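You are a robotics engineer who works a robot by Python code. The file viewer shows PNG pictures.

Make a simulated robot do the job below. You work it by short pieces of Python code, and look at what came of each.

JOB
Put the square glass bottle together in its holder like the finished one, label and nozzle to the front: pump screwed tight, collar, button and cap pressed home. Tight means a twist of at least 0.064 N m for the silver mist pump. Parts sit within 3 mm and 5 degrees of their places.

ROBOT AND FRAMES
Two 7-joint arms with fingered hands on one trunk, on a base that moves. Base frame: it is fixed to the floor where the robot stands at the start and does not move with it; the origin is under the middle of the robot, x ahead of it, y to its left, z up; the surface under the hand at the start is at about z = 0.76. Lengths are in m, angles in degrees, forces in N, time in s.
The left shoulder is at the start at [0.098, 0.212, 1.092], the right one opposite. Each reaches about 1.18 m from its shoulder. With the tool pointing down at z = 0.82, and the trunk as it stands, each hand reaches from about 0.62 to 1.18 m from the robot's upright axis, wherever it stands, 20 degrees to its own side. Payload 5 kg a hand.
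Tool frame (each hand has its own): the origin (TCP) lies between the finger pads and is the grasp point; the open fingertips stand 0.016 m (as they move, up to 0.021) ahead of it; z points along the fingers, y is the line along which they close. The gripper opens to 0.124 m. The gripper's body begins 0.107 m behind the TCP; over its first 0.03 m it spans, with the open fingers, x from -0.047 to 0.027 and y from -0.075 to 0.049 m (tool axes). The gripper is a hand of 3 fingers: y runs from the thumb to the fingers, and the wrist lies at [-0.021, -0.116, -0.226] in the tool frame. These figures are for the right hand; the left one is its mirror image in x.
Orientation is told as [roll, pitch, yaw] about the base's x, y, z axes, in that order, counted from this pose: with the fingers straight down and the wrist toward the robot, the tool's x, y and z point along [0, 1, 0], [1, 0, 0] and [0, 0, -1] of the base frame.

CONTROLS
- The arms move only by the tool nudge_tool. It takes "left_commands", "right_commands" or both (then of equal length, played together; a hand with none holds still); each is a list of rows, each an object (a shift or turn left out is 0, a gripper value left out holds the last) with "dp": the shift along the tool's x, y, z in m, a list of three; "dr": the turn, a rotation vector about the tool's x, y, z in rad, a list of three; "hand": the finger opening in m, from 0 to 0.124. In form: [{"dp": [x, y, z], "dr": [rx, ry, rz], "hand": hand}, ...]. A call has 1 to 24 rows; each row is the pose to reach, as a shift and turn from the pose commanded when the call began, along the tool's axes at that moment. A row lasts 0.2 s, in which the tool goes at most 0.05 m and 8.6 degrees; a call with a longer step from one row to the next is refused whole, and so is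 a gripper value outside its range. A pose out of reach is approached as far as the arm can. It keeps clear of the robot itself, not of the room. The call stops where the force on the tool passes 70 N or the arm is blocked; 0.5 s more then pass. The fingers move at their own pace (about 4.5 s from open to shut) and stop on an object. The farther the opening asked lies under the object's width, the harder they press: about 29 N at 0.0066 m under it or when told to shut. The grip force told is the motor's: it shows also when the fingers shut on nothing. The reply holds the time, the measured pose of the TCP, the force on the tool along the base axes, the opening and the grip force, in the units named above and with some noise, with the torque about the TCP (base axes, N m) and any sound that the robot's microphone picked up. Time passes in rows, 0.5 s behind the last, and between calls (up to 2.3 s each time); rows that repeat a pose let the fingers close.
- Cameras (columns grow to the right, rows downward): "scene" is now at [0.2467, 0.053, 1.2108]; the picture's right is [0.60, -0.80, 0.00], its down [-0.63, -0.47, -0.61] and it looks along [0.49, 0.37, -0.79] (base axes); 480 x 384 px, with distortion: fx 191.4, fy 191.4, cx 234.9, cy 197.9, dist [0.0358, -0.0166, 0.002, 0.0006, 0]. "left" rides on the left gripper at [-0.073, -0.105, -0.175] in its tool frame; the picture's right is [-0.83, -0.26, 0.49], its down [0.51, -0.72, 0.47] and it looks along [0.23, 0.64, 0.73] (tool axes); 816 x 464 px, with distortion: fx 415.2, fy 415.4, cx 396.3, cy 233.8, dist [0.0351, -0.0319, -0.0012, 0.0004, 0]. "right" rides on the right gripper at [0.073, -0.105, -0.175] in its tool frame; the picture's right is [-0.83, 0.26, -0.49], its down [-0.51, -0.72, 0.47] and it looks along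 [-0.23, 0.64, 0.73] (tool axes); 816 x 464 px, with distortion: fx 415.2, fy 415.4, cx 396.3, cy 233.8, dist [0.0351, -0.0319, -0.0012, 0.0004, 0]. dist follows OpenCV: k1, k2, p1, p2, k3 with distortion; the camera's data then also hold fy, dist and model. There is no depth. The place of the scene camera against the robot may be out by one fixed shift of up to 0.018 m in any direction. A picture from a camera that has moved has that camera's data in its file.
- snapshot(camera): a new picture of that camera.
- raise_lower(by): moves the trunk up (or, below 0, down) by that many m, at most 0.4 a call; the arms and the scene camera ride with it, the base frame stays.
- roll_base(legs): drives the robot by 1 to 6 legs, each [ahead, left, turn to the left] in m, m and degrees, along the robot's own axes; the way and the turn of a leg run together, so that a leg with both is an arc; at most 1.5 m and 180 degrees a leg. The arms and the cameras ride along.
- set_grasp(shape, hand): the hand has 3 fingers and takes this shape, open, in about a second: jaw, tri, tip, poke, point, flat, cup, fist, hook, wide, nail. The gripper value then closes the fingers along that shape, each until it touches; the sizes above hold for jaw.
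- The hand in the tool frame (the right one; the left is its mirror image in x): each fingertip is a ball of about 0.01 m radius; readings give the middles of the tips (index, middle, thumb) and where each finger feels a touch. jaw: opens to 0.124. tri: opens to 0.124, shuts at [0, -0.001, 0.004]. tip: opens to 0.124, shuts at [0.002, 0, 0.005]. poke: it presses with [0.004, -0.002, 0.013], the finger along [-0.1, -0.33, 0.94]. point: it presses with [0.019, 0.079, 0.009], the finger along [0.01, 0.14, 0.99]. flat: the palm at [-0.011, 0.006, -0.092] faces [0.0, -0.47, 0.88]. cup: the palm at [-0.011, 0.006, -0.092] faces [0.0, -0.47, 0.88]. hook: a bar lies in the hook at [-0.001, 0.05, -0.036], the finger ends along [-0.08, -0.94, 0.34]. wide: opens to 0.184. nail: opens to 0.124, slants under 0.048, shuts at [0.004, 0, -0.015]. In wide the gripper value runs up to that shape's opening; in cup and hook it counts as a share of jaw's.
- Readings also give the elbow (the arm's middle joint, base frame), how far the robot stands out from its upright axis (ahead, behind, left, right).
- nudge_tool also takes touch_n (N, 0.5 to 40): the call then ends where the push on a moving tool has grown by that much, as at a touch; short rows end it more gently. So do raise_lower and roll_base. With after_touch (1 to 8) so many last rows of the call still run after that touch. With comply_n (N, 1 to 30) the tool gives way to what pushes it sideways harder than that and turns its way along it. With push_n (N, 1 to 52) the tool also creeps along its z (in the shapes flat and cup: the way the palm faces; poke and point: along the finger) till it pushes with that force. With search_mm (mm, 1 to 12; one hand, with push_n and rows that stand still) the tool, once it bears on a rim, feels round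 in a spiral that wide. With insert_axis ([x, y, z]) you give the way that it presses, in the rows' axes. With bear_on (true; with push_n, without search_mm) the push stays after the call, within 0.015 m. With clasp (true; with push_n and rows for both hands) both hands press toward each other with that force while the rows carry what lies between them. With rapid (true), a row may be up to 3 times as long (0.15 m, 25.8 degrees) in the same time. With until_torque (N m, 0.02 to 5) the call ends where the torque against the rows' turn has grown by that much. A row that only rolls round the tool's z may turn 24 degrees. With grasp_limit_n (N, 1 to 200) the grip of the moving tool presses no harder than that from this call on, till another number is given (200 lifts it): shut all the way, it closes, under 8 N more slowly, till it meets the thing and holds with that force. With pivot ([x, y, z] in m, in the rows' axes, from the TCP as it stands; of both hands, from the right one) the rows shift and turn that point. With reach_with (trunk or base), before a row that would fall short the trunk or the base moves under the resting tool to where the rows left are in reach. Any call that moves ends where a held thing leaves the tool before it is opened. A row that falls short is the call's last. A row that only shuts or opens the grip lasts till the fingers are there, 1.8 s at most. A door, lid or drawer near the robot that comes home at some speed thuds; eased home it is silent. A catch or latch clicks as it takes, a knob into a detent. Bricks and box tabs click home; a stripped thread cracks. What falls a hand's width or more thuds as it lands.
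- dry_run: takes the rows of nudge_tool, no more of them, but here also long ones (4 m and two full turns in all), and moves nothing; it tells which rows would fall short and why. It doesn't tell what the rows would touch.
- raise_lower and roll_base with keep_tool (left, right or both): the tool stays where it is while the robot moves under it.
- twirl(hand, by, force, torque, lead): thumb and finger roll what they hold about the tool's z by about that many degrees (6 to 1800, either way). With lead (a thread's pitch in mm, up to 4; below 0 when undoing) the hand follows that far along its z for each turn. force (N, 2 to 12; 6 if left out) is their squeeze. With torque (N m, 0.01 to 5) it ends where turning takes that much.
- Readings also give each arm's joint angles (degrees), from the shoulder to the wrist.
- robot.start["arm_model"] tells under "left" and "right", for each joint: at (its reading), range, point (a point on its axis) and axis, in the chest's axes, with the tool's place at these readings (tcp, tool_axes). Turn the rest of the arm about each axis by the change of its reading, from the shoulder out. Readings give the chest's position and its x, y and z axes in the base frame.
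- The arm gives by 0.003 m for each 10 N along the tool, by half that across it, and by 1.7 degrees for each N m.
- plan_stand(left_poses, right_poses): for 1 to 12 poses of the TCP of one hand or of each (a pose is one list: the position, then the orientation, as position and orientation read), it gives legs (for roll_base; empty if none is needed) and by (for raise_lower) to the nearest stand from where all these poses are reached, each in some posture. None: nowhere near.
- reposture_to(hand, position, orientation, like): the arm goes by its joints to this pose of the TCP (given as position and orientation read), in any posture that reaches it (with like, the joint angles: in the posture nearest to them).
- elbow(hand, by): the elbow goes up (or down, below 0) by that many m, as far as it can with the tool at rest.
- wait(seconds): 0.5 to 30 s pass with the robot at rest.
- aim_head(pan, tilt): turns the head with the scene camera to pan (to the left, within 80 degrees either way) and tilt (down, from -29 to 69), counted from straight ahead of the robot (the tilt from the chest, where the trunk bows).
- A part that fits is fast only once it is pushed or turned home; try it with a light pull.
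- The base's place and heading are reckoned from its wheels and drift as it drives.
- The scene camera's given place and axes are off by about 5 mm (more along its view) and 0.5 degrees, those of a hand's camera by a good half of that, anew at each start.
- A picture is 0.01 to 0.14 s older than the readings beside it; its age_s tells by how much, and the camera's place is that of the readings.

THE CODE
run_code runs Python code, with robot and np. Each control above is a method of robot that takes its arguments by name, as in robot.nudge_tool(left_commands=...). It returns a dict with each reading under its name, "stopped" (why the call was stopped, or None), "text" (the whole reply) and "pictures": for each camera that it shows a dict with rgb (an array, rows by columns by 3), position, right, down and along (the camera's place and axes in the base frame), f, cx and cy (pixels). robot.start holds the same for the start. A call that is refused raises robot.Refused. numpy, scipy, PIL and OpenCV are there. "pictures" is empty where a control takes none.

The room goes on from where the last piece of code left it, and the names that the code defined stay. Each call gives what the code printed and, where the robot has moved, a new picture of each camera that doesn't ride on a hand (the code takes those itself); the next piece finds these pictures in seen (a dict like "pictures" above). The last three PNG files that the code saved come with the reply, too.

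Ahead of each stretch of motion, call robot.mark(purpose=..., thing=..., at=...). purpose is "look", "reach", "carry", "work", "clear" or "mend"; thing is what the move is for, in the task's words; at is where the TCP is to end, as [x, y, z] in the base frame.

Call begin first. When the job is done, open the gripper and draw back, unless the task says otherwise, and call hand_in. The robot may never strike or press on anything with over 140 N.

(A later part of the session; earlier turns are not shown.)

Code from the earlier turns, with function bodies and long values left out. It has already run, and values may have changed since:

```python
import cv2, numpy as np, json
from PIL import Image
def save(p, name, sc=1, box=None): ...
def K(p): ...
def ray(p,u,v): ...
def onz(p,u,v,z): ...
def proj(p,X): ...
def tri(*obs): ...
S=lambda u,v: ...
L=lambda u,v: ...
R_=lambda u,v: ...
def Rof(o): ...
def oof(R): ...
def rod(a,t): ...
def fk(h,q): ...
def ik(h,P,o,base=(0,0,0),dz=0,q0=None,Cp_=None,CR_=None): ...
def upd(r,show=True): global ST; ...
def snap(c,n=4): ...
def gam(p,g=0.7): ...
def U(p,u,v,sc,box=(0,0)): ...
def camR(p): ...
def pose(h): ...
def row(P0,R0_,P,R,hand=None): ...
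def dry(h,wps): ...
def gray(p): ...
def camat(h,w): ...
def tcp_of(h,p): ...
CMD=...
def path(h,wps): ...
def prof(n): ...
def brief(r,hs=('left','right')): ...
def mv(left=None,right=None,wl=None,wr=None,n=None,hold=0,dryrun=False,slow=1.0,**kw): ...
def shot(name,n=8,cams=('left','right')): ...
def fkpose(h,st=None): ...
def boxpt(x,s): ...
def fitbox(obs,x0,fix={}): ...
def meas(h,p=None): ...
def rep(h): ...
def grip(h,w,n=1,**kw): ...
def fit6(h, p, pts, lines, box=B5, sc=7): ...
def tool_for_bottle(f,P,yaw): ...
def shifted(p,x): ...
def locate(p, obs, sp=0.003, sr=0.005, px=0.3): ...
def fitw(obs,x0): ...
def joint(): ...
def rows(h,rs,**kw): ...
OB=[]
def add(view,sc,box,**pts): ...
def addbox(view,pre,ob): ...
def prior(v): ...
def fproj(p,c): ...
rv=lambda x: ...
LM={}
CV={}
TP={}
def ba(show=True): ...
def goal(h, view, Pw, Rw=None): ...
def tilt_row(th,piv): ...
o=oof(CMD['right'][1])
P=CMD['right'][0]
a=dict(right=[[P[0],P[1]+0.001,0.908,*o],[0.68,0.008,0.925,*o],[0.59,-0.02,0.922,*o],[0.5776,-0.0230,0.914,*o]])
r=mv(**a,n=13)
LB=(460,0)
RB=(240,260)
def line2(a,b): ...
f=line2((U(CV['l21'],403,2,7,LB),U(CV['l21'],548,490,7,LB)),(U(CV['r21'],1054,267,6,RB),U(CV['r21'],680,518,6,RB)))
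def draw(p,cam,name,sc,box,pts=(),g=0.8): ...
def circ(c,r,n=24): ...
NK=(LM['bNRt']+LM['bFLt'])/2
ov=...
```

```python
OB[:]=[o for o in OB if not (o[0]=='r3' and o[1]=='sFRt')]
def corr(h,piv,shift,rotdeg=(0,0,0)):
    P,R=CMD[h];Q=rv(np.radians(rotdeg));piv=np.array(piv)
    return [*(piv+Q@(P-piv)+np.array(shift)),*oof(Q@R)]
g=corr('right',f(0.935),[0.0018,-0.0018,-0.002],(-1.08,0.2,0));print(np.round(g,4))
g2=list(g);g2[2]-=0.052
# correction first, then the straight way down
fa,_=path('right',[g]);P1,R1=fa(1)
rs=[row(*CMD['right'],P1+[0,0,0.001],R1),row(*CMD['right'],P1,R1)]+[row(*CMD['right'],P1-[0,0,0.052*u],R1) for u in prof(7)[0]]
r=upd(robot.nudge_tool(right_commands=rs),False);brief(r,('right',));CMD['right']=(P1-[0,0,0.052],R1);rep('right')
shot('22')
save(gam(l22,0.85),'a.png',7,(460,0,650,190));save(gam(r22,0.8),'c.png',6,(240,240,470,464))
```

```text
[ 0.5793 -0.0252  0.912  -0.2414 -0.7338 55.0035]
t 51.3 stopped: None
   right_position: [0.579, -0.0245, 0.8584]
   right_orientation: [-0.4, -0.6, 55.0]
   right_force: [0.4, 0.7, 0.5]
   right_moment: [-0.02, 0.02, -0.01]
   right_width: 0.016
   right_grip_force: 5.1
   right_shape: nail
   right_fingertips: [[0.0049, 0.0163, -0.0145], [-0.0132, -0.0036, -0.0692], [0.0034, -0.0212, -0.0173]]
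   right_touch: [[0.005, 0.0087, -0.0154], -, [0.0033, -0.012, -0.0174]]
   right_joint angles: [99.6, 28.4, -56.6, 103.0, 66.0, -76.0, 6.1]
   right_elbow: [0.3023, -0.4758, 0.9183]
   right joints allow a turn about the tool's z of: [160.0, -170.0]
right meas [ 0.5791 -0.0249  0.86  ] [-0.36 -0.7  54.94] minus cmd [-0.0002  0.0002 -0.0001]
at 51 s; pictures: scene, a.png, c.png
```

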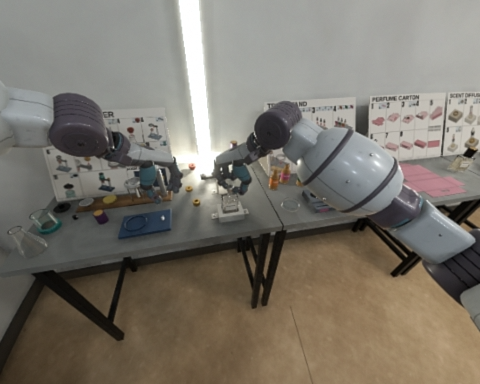

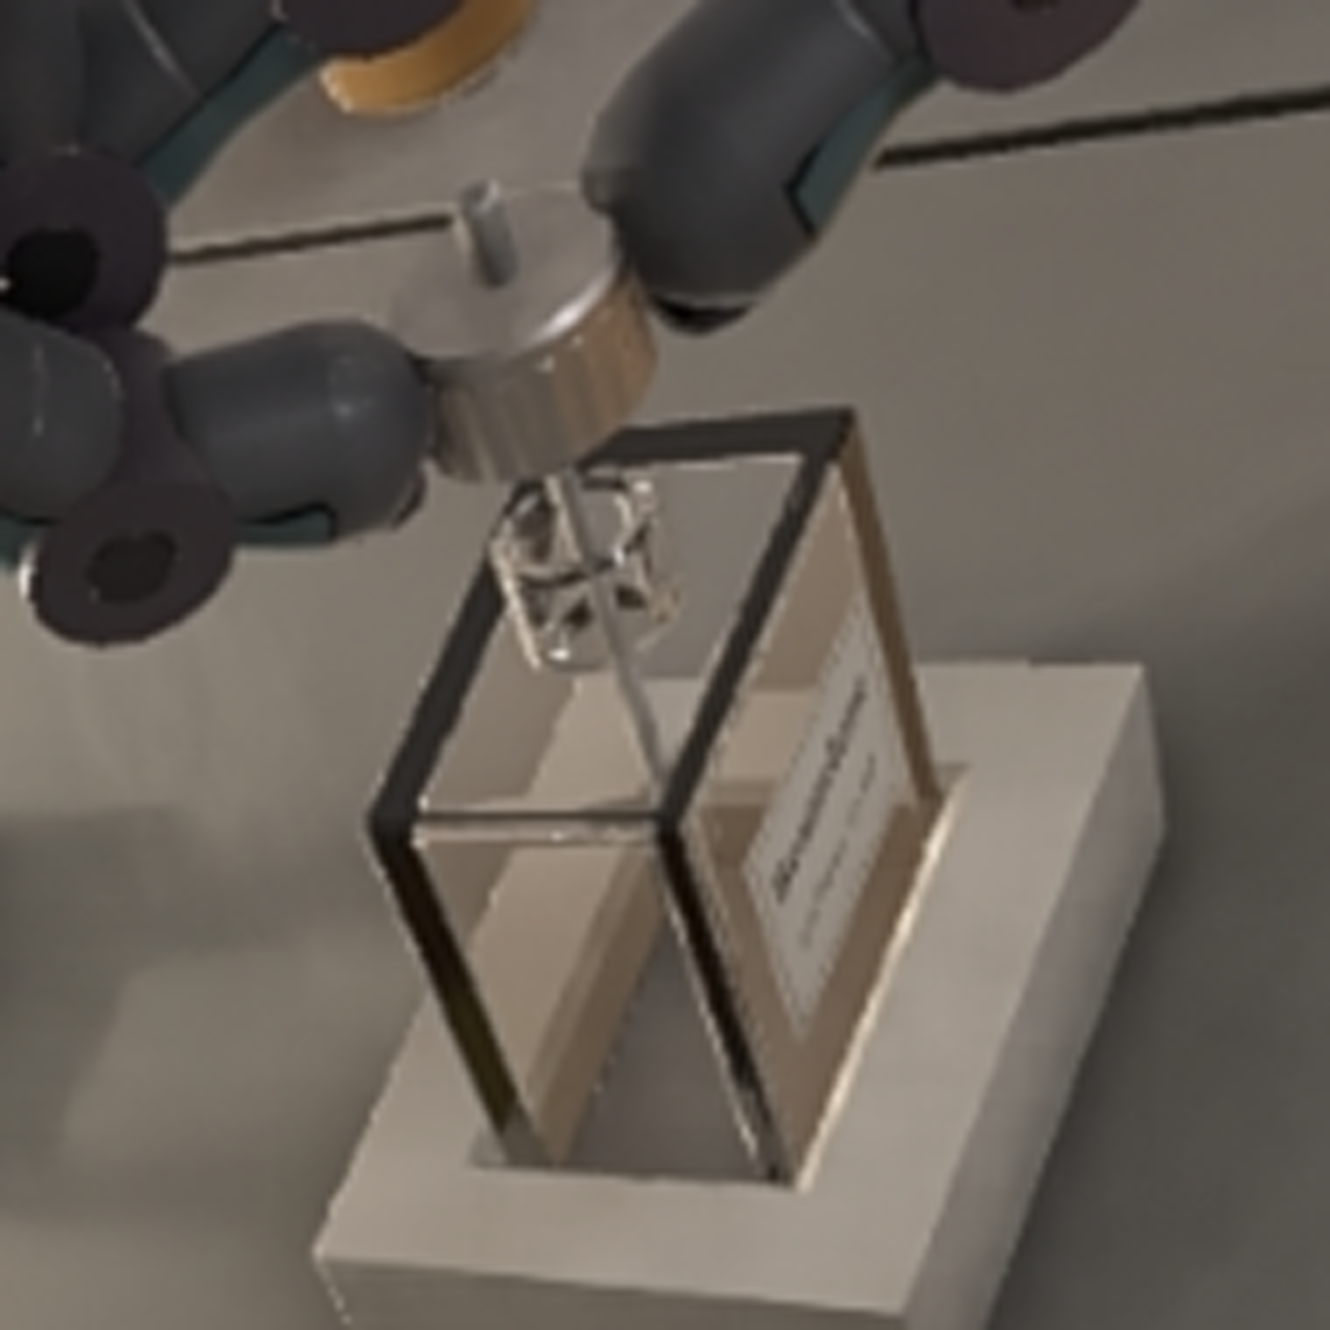

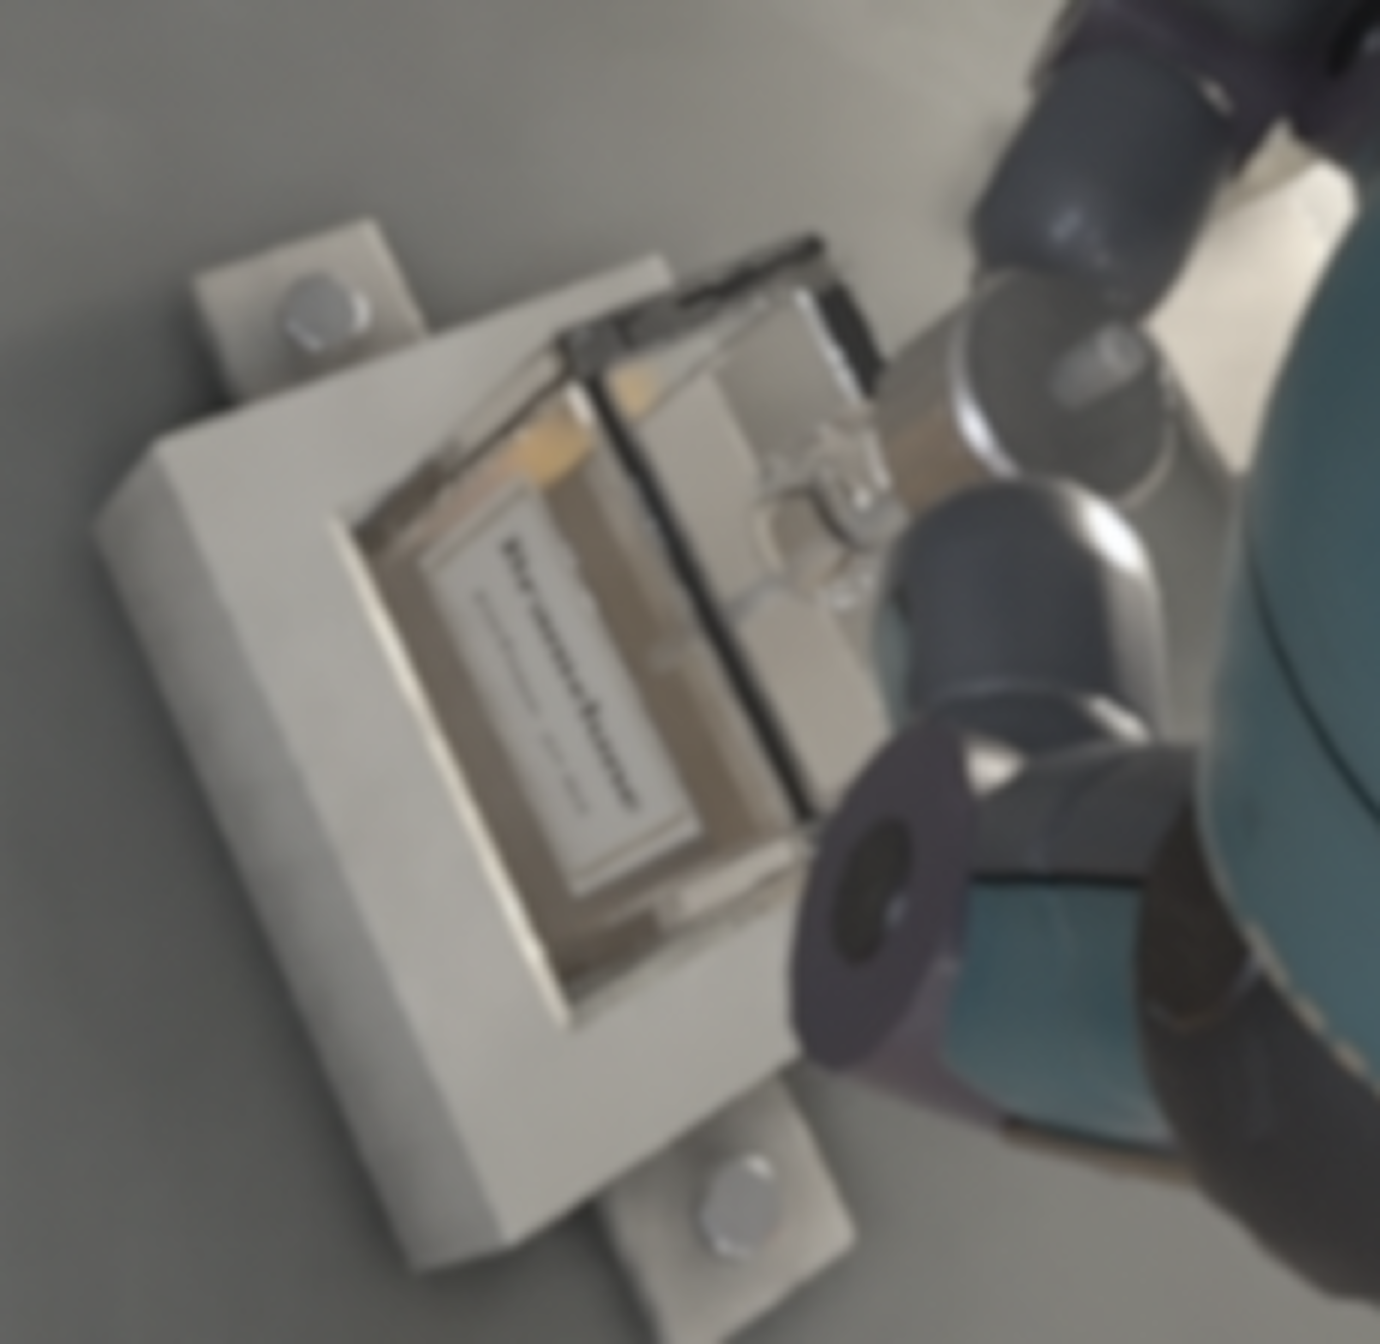

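```python
RC=(240,240)
add('r22',6,RC,hL=(327,310),hFLt=(662,251),hNLt=(158,443),hNLb=(88,528),hR=(742,1208),hNRt=(510,1250),bNLt=(554,330),bFLt=(820,229),p22=(1064,388),s22=(1119,348))
add('l21',7,LB,p22=(503,274),s22=(473,196))
ba(False);print(LM['p22'],LM['s22'],LM['neck'],(LM['bNRt']+LM['bFLt'])/2)
NK=(LM['neck']+(LM['bNRt']+LM['bFLt'])/2)/2
e=NK-(LM['p22']+LM['s22'])/2;print(e)
assert np.linalg.norm(e[:2])<0.0012
P=CMD['right'][0];o=oof(CMD['right'][1])
r=mv(right=[[P[0]+e[0],P[1]+e[1],P[2]-0.004,*o],[P[0]+e[0],P[1]+e[1],P[2]-0.0255,*o]],n=12,touch_n=2);rep('right')
shot('23')
save(gam(l23,0.85),'a.png',7,(460,0,650,190));save(gam(r23,0.8),'c.png',6,(240,240,470,464))
```

```text
HE left [-0.2  0.4  1.4] [-0.13  0.09 -0.08] sd [0.6 0.6 1.6] right [ 2.5 -2.  -1.5] [-0.04  0.24  0.1 ] sd [0.9 0.7 1.6] pre [-0.3798  0.4988 -2.3791]
[ 0.5741 -0.0243  0.8802] [ 0.5742 -0.0241  0.8884] [ 0.5736 -0.0228  0.8523] [ 0.5733 -0.0227  0.8409]
[-0.0006  0.0014 -0.0377]
Traceback (most recent call last):
  File "code46", line 8, in <module>
    assert np.linalg.norm(e[:2])<0.0012
           ^^^^^^^^^^^^^^^^^^^^^^^^^^^^
AssertionError
at 51 s; pictures: none, as the robot has not moved
```

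```python
P=CMD['right'][0];o=oof(CMD['right'][1]);e=np.array([-0.0006,0.0013])
r=mv(right=[[P[0]+e[0],P[1]+e[1],P[2]-0.003,*o],[P[0]+e[0],P[1]+e[1],P[2]-0.0245,*o]],n=12,touch_n=2);rep('right')
shot('23')
save(gam(l23,0.85),'a.png',7,(460,0,650,190));save(gam(r23,0.8),'c.png',6,(240,240,470,464))
```

```text
t 54.1 stopped: stopped in row 12 (right hand): the force on the tool changed by as much as was asked; the commanded pose now lies on the row's line, as far along as the tool got
   right_position: [0.5782, -0.0254, 0.8397]
   right_orientation: [-0.4, -0.8, 54.9]
   right_force: [-0.1, 1.2, 0.9]
   right_moment: [0.0, 0.02, 0.02]
   right_width: 0.015
   right_grip_force: 5.1
   right_shape: nail
   right_fingertips: [[0.0049, 0.0163, -0.0145], [-0.0132, -0.0036, -0.0692], [0.0036, -0.0211, -0.0164]]
   right_touch: [[0.005, 0.0086, -0.0153], -, [0.0044, -0.0119, -0.0175]]
   right_joint angles: [98.1, 28.5, -57.1, 103.0, 64.7, -74.7, 5.7]
   right_elbow: [0.3007, -0.479, 0.9089]
   right joints allow a turn about the tool's z of: [160.0, -180.0]
   stopped in row 12 (right hand): the force on the tool changed by as much as was asked; the commanded pose now lies on the row's line, as far along as the tool got
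right meas [ 0.5783 -0.0249  0.8389] [-0.39 -0.82 54.99] minus cmd [ 0.0001  0.0005 -0.0008]
at 54 s; pictures: scene, a.png, c.png
```

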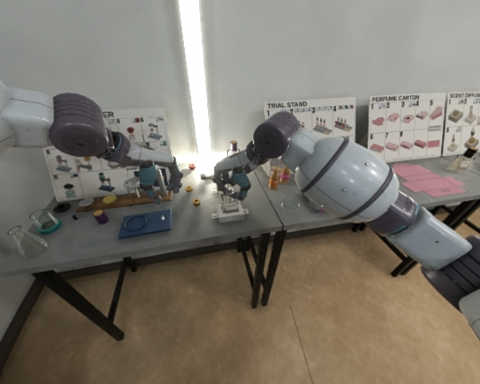

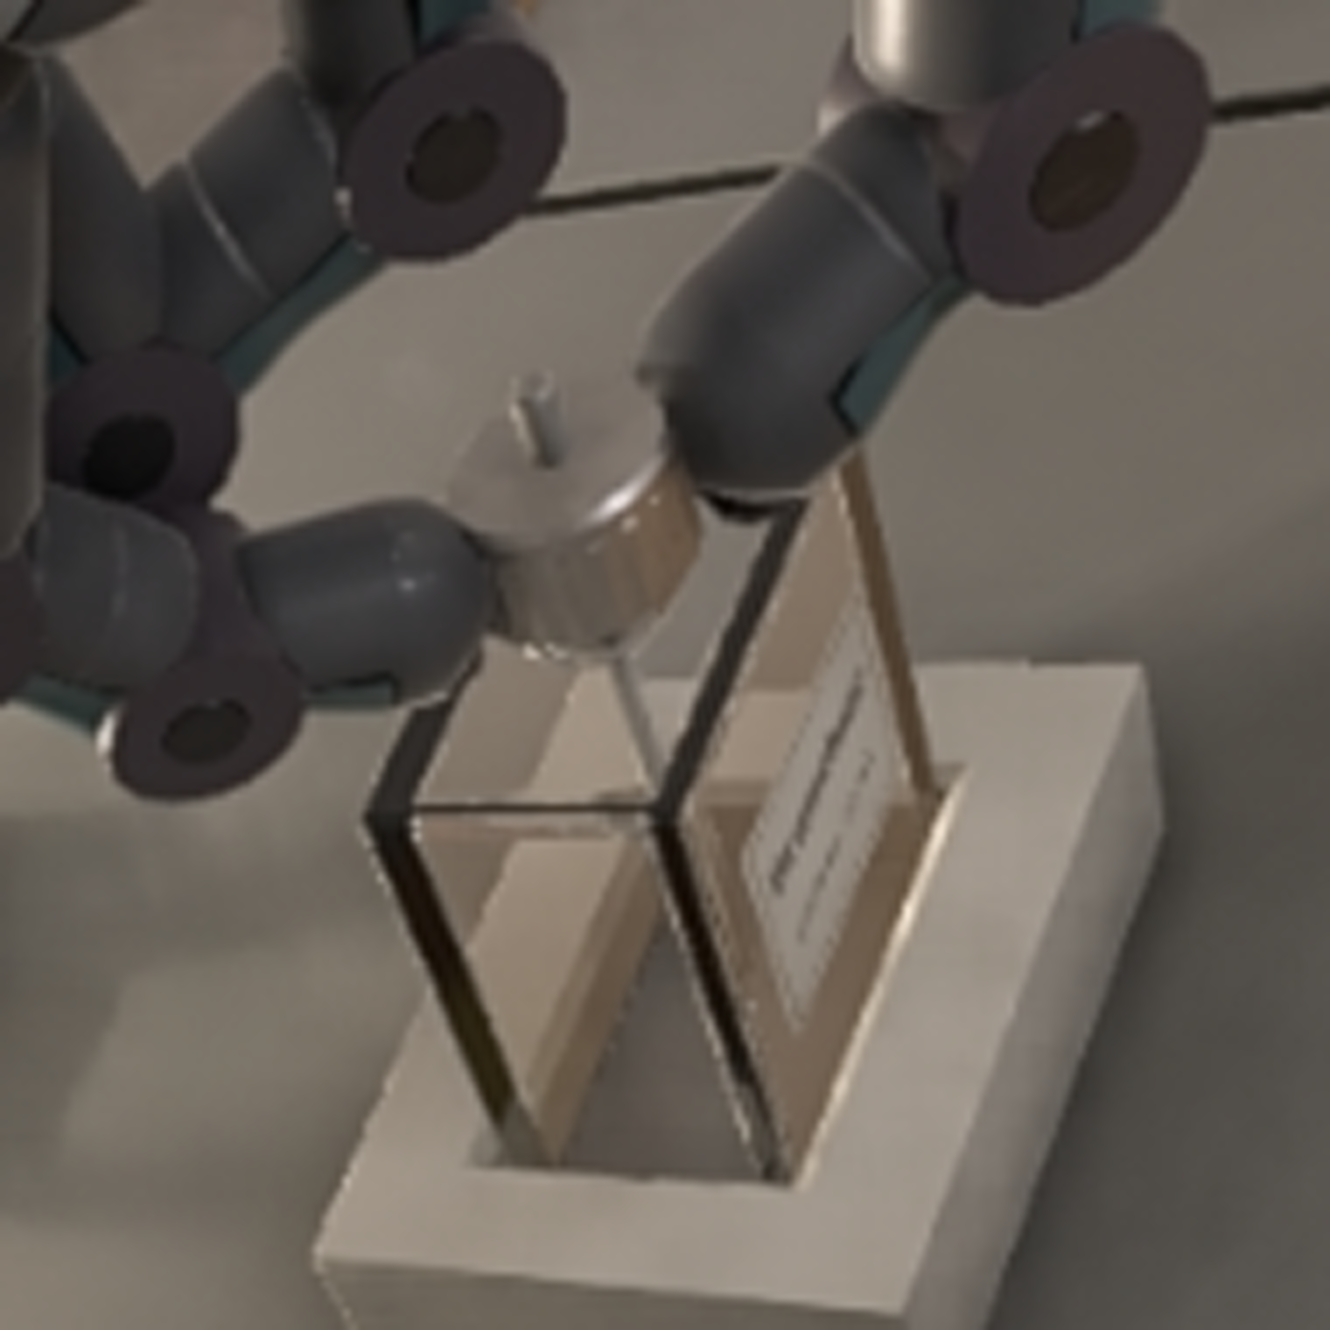

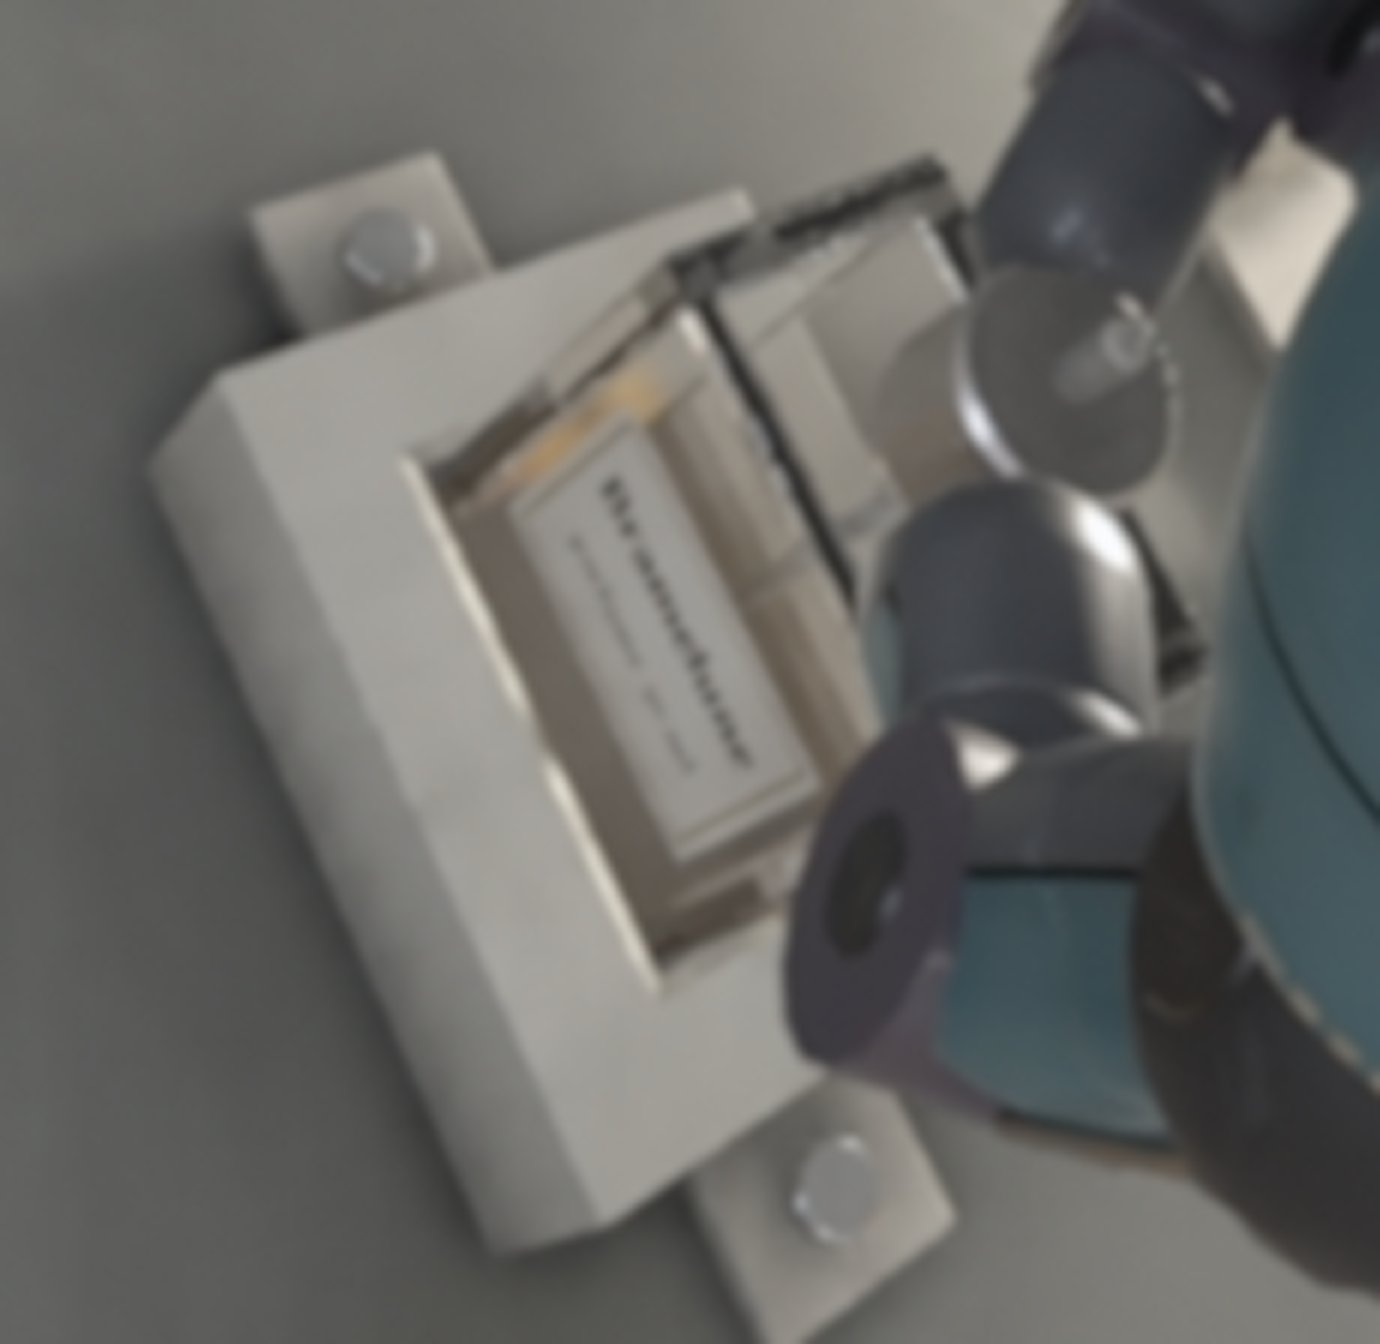

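```python
add('r23',6,RC,hL=(389,248),hFLt=(743,184),hNLt=(220,380),hNLb=(143,470),hR=(835,1188),hNRt=(603,1230),p23=(1068,386),s23=(1124,345))
add('l21',7,LB,p23=(558,458),s23=(531,386))
ba(False);print(LM['p23'],LM['s23'],TP['r23'][0])
robot.mark(purpose='work',thing='silver mist pump',at=[0.578,-0.0245,0.837])
r=upd(robot.twirl(hand='right',by=360,force=6,torque=0.09,lead=2.0),False);brief(r,('right',));CMD['right']=meas('right');rep('right')
shot('24')
save(gam(l24,0.85),'a.png',7,(460,0,650,190));save(gam(r24,0.8),'c.png',6,(240,240,470,464))
```

```text
HE left [-0.2  0.4  1.5] [-0.13  0.09 -0.08] sd [0.6 0.6 1.6] right [ 2.4 -2.  -1.6] [-0.02  0.24  0.1 ] sd [0.8 0.7 1.6] pre [-0.3968  0.5205 -2.376 ]
[ 0.5738 -0.0236  0.8599] [ 0.5738 -0.0234  0.8684] [ 0.5787 -0.0248  0.8393]
t 76.6 stopped: None
   right_position: [0.5789, -0.0247, 0.8374]
   right_orientation: [-0.4, -0.8, 54.9]
   right_force: [0.4, -0.3, 0.8]
   right_moment: [0.01, 0.04, 0.03]
   right_width: 0.0236
   right_grip_force: 0.1
   right_shape: nail
   right_fingertips: [[0.0094, 0.0203, -0.0152], [-0.0133, -0.0035, -0.0592], [-0.0004, -0.0231, -0.016]]
   right_joint angles: [98.0, 28.4, -57.1, 102.9, 64.6, -74.6, 5.6]
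   right_elbow: [0.2967, -0.481, 0.9082]
   fingers rolled: 358.0
   strokes: 11
right meas [ 0.579  -0.0246  0.8374] [-0.39 -0.84 54.97] minus cmd [0. 0. 0.]
at 77 s; pictures: scene, a.png, c.png
```

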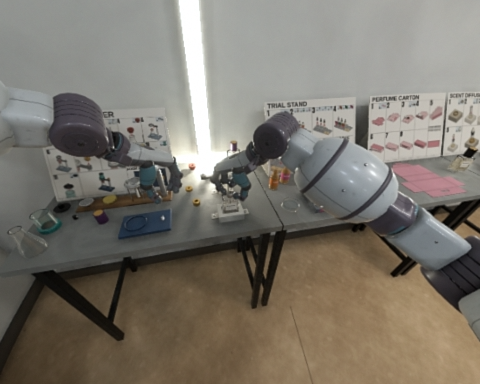

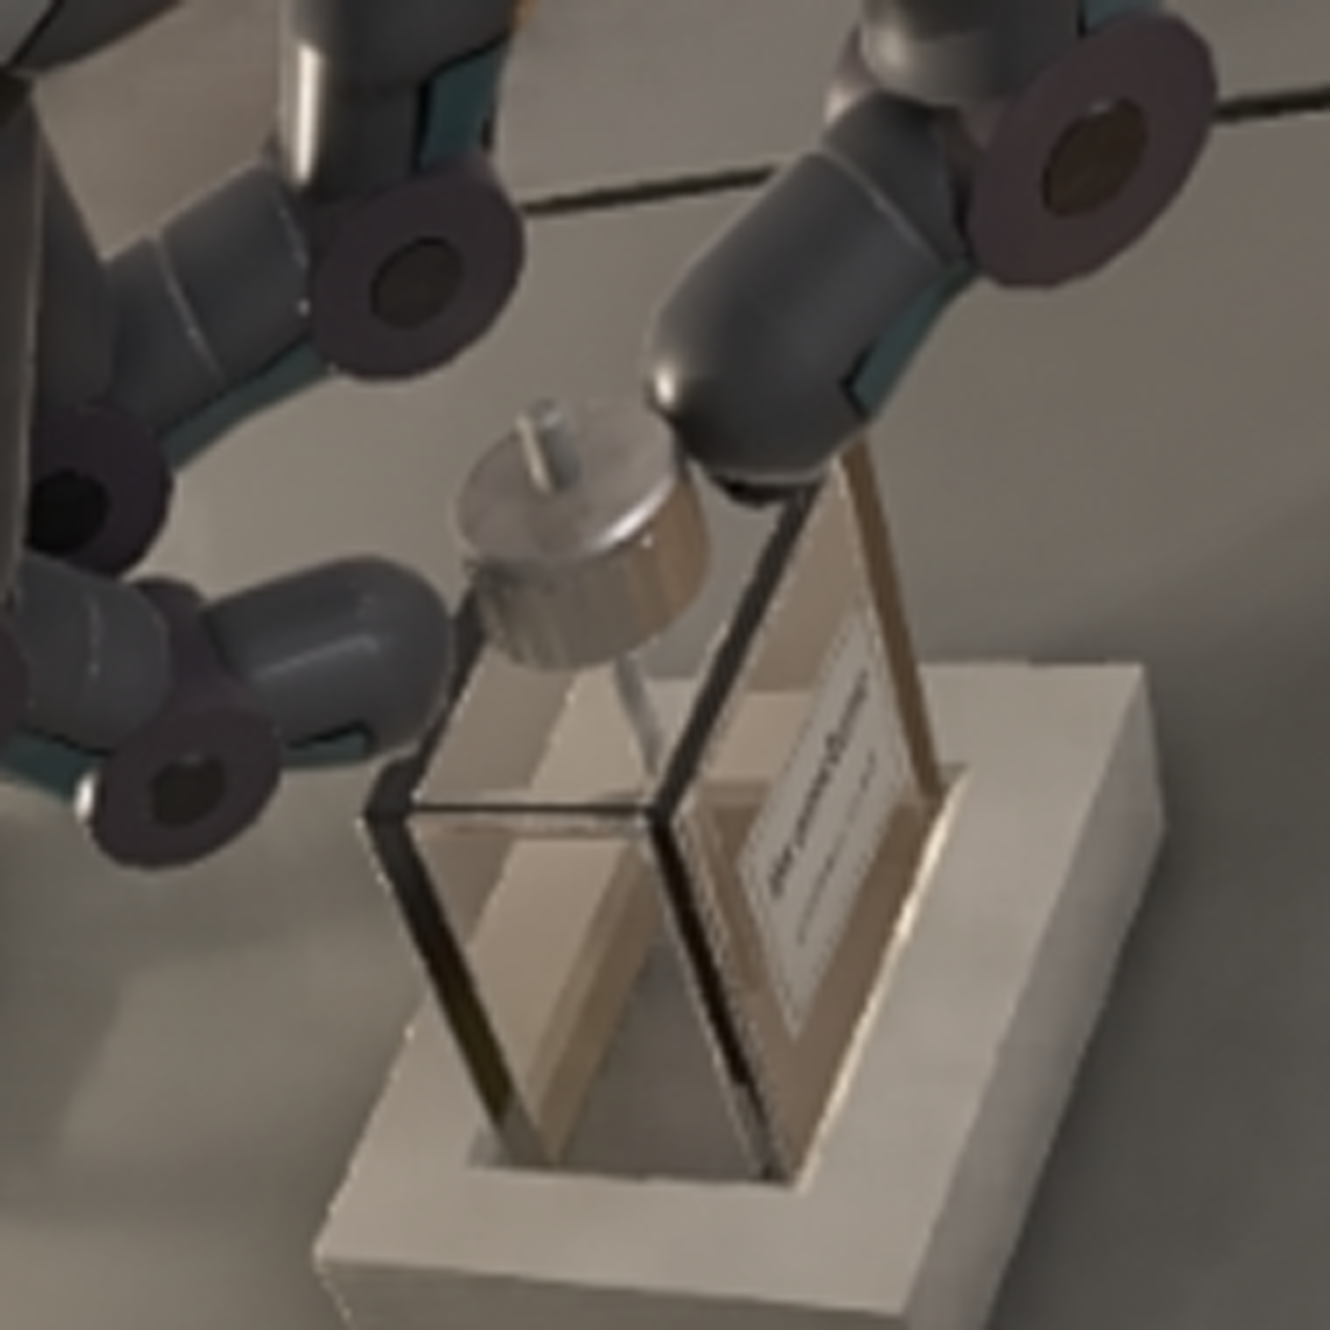

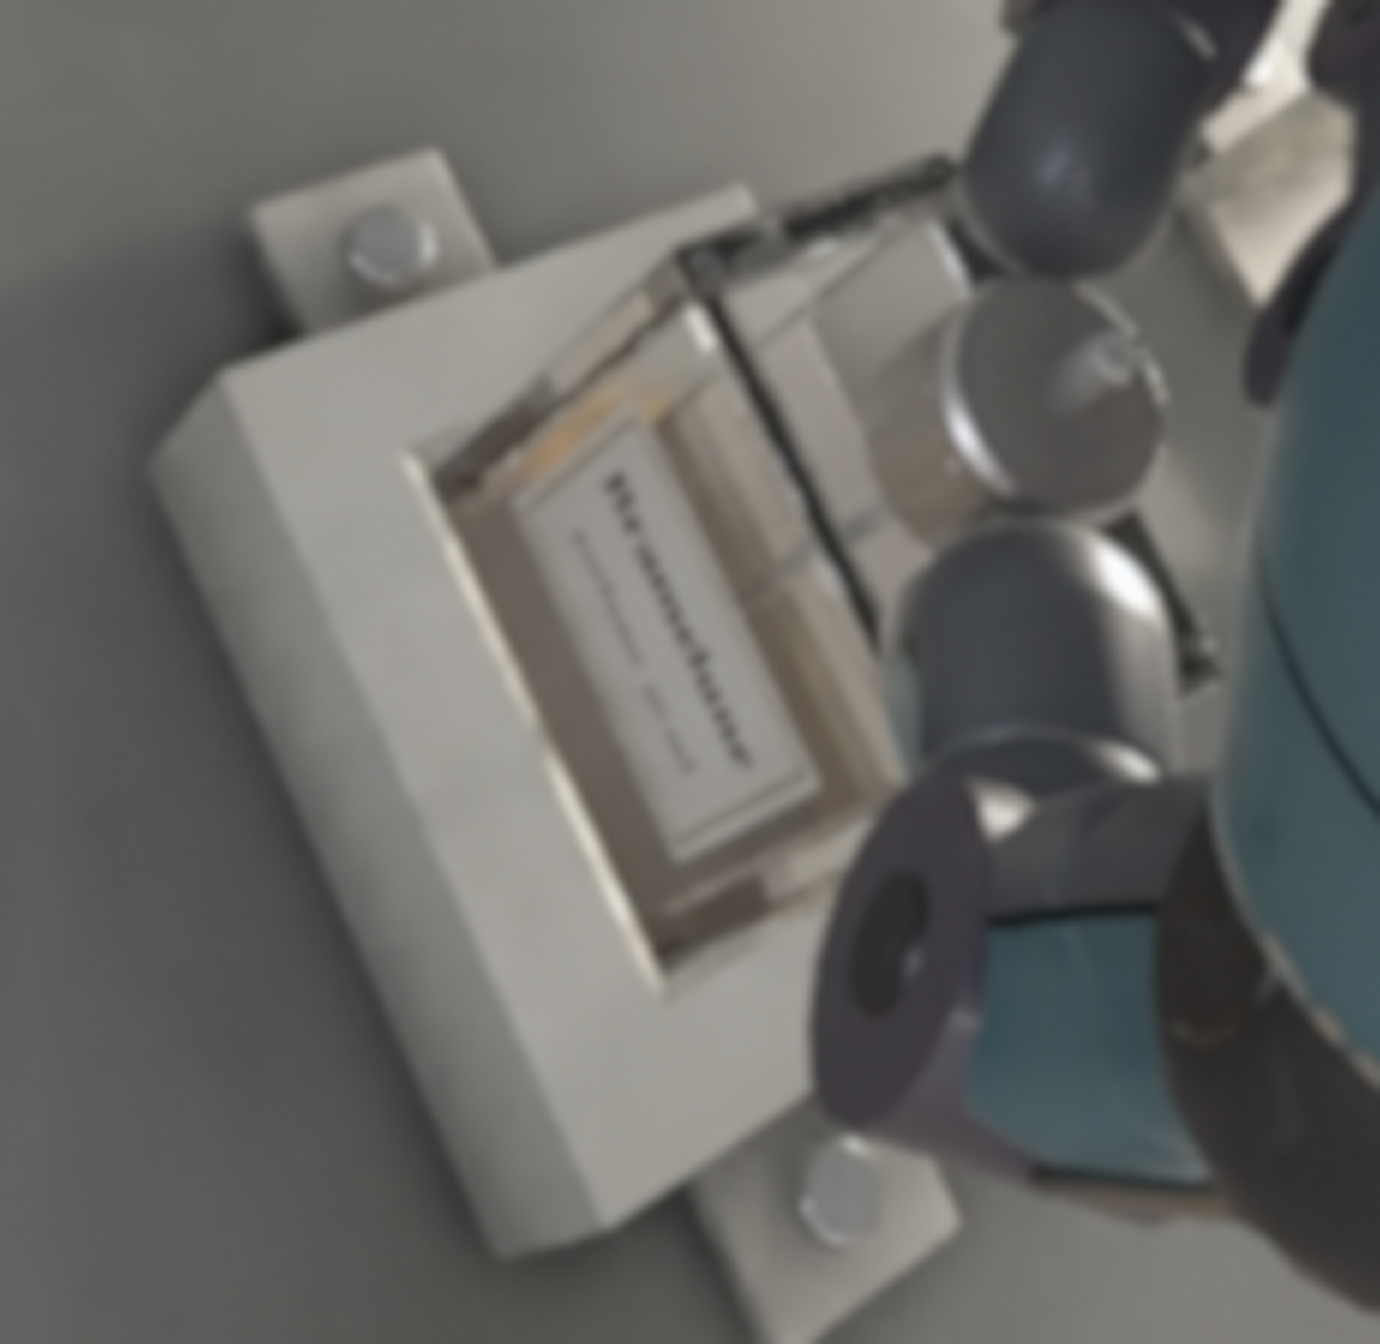

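```python
r=upd(robot.twirl(hand='right',by=180,force=10,torque=0.10,lead=1.5),False);brief(r,('right',));CMD['right']=meas('right');rep('right')
shot('25')
save(gam(l25,0.85),'a.png',7,(460,0,650,190));save(gam(r25,0.8),'c.png',6,(240,240,470,464))
```

```text
t 93.5 stopped: None
   right_position: [0.5801, -0.0258, 0.8365]
   right_orientation: [-0.4, -0.8, 54.9]
   right_force: [0.9, -0.8, 0.3]
   right_mean force: [0.02, -0.02, -0.01]
   right_moment: [0.02, 0.0, 0.01]
   right_width: 0.022
   right_grip_force: 0.1
   right_shape: nail
   right_fingertips: [[0.0123, 0.0211, -0.013], [-0.0138, -0.0048, -0.0596], [-0.0024, -0.0218, -0.0164]]
   right_joint angles: [97.9, 28.5, -57.1, 102.8, 64.6, -74.6, 5.6]
   right_elbow: [0.2967, -0.481, 0.9082]
   fingers rolled: 179.0
   strokes: 7
right meas [ 0.5797 -0.0254  0.8369] [-0.43 -0.8  54.97] minus cmd [0. 0. 0.]
at 93 s; pictures: scene, a.png, c.png
```

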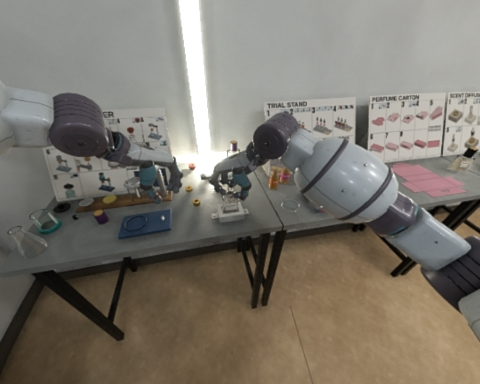

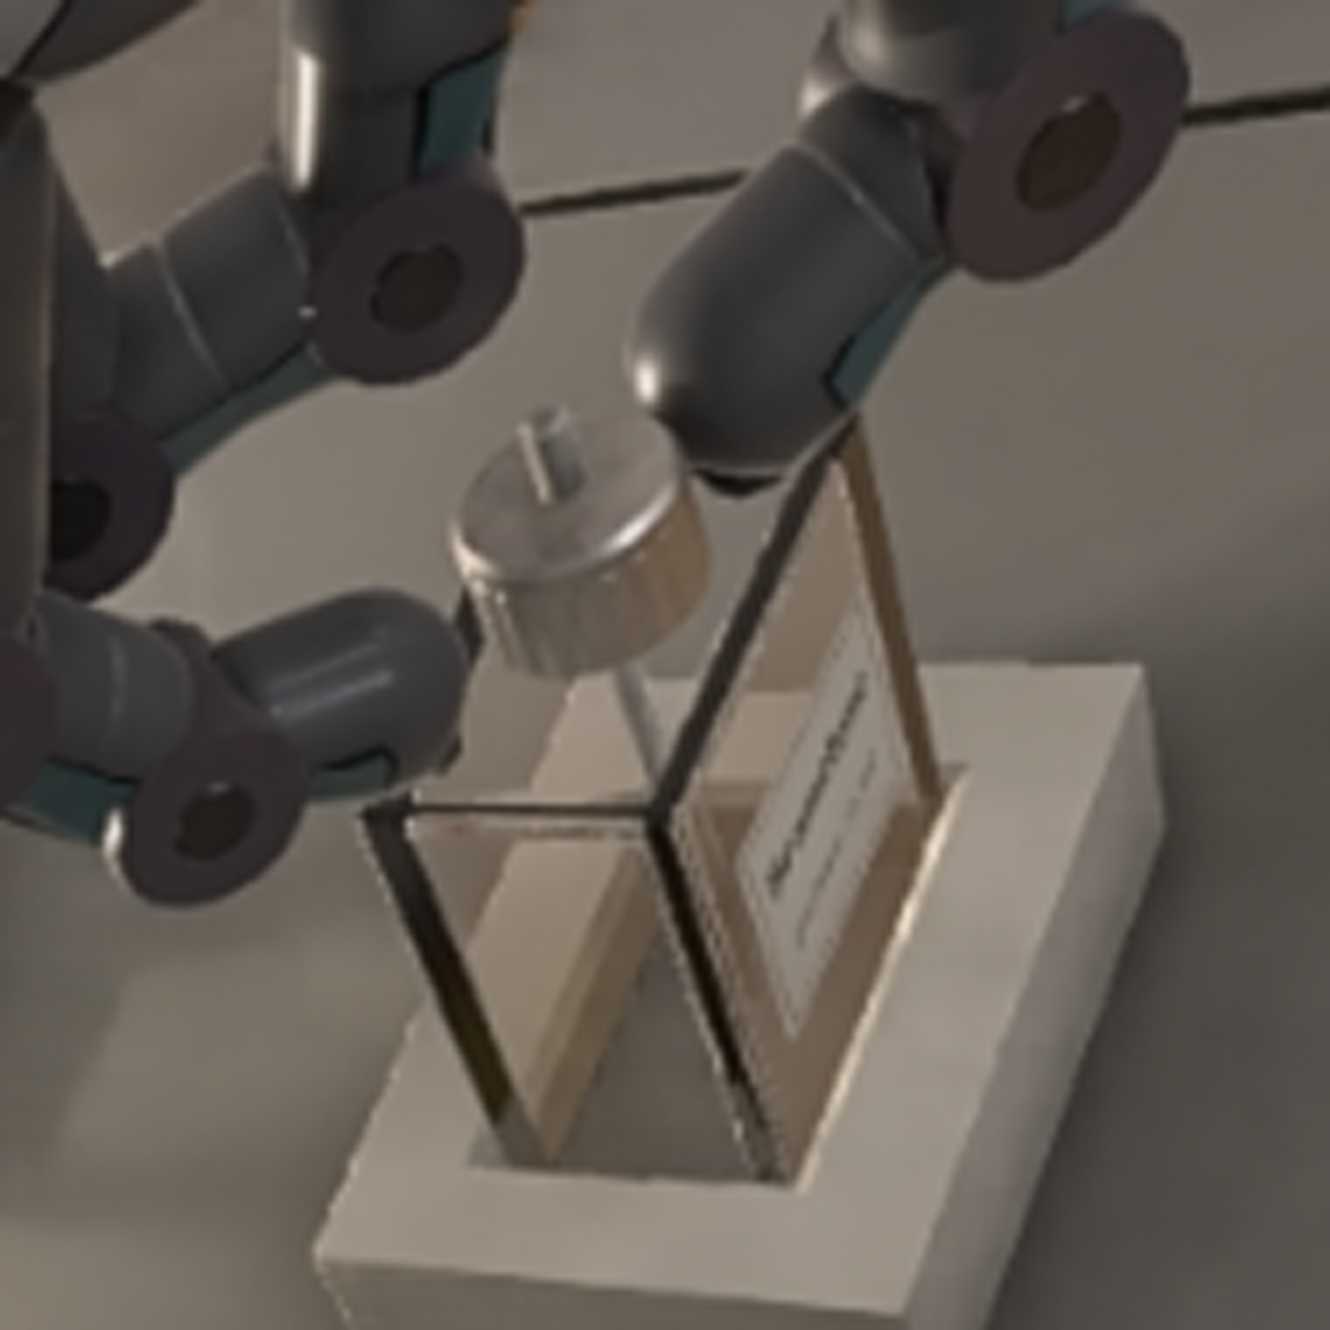

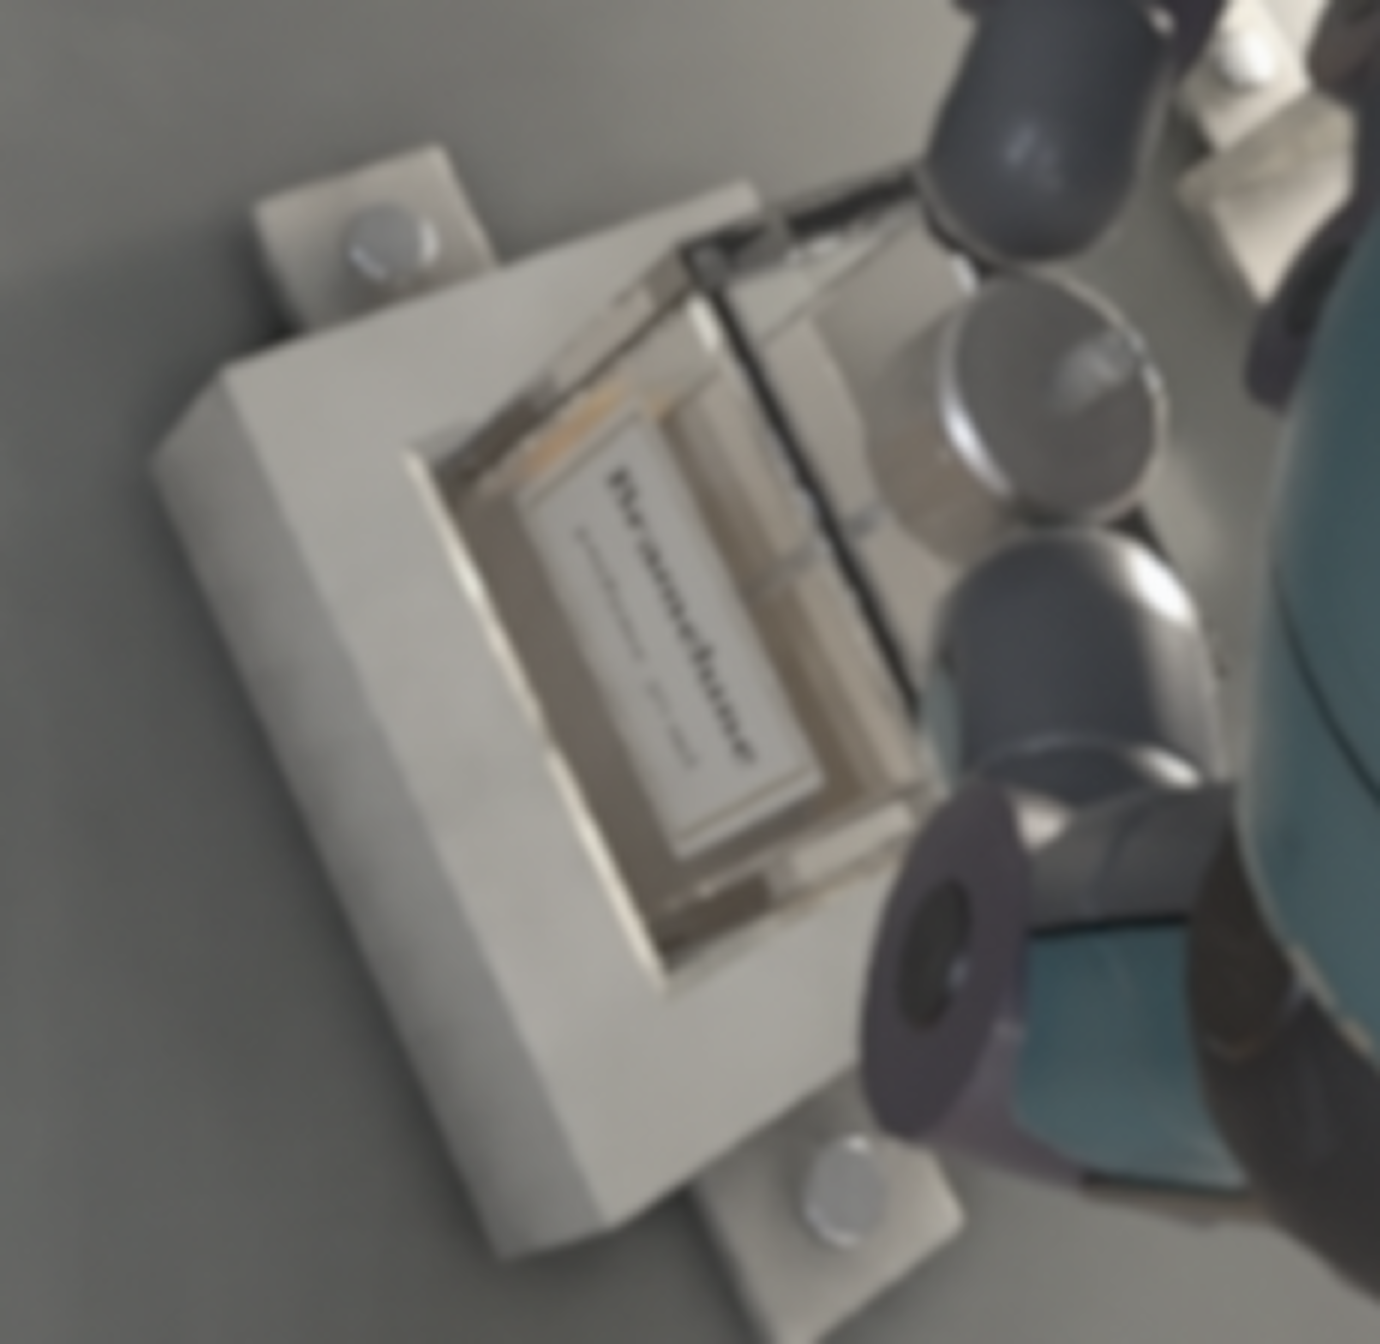

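```python
add('r25',6,RC,hL=(393,241),hFLt=(750,175),hNLt=(225,372),hNLb=(146,464),hR=(844,1191),hNRt=(613,1232),p25=(1055,397),s25=(1109,358))
add('l21',7,LB,p25=(568,494),s25=(542,423))
ba(False);print(LM['p25'],LM['s25'],TP['r25'][0]);P,R=TP['r25'];print('in tool',R.T@(LM['p25']-P))
r=grip('right',0.0,n=1,grasp_limit_n=16)
shot('26')
save(gam(l26,0.85),'a.png',7,(460,0,650,190));save(gam(r26,0.8),'c.png',6,(240,240,470,464))
```

```text
HE left [-0.2  0.4  1.5] [-0.13  0.08 -0.09] sd [0.6 0.6 1.6] right [ 2.6 -1.8 -1.6] [-0.01  0.23  0.09] sd [0.8 0.7 1.6] pre [-0.3729  0.3275 -2.235 ]
[ 0.5739 -0.0235  0.8557] [ 0.5738 -0.0234  0.8641] [ 0.5792 -0.0246  0.8366]
in tool [ 0.0049 -0.0019 -0.0191]
t 94.8 stopped: None
   right_position: [0.5802, -0.0259, 0.8363]
   right_orientation: [-0.4, -0.8, 54.9]
   right_force: [0.1, -1.3, 0.1]
   right_mean force: [0.09, -0.02, -0.24]
   right_moment: [0.01, 0.02, 0.03]
   right_width: 0.0139
   right_grip_force: 16.3
   right_shape: nail
   right_fingertips: [[0.0055, 0.0155, -0.0147], [-0.0132, -0.0046, -0.0664], [0.0022, -0.0194, -0.0174]]
   right_touch: [[0.0063, 0.0089, -0.016], -, [0.0049, -0.0116, -0.0167]]
   right_joint angles: [97.9, 28.5, -57.1, 102.8, 64.6, -74.5, 5.6]
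   right_elbow: [0.2966, -0.4803, 0.907]
   right joints allow a turn about the tool's z of: [160.0, -180.0]
at 95 s; pictures: scene, a.png, c.png
```

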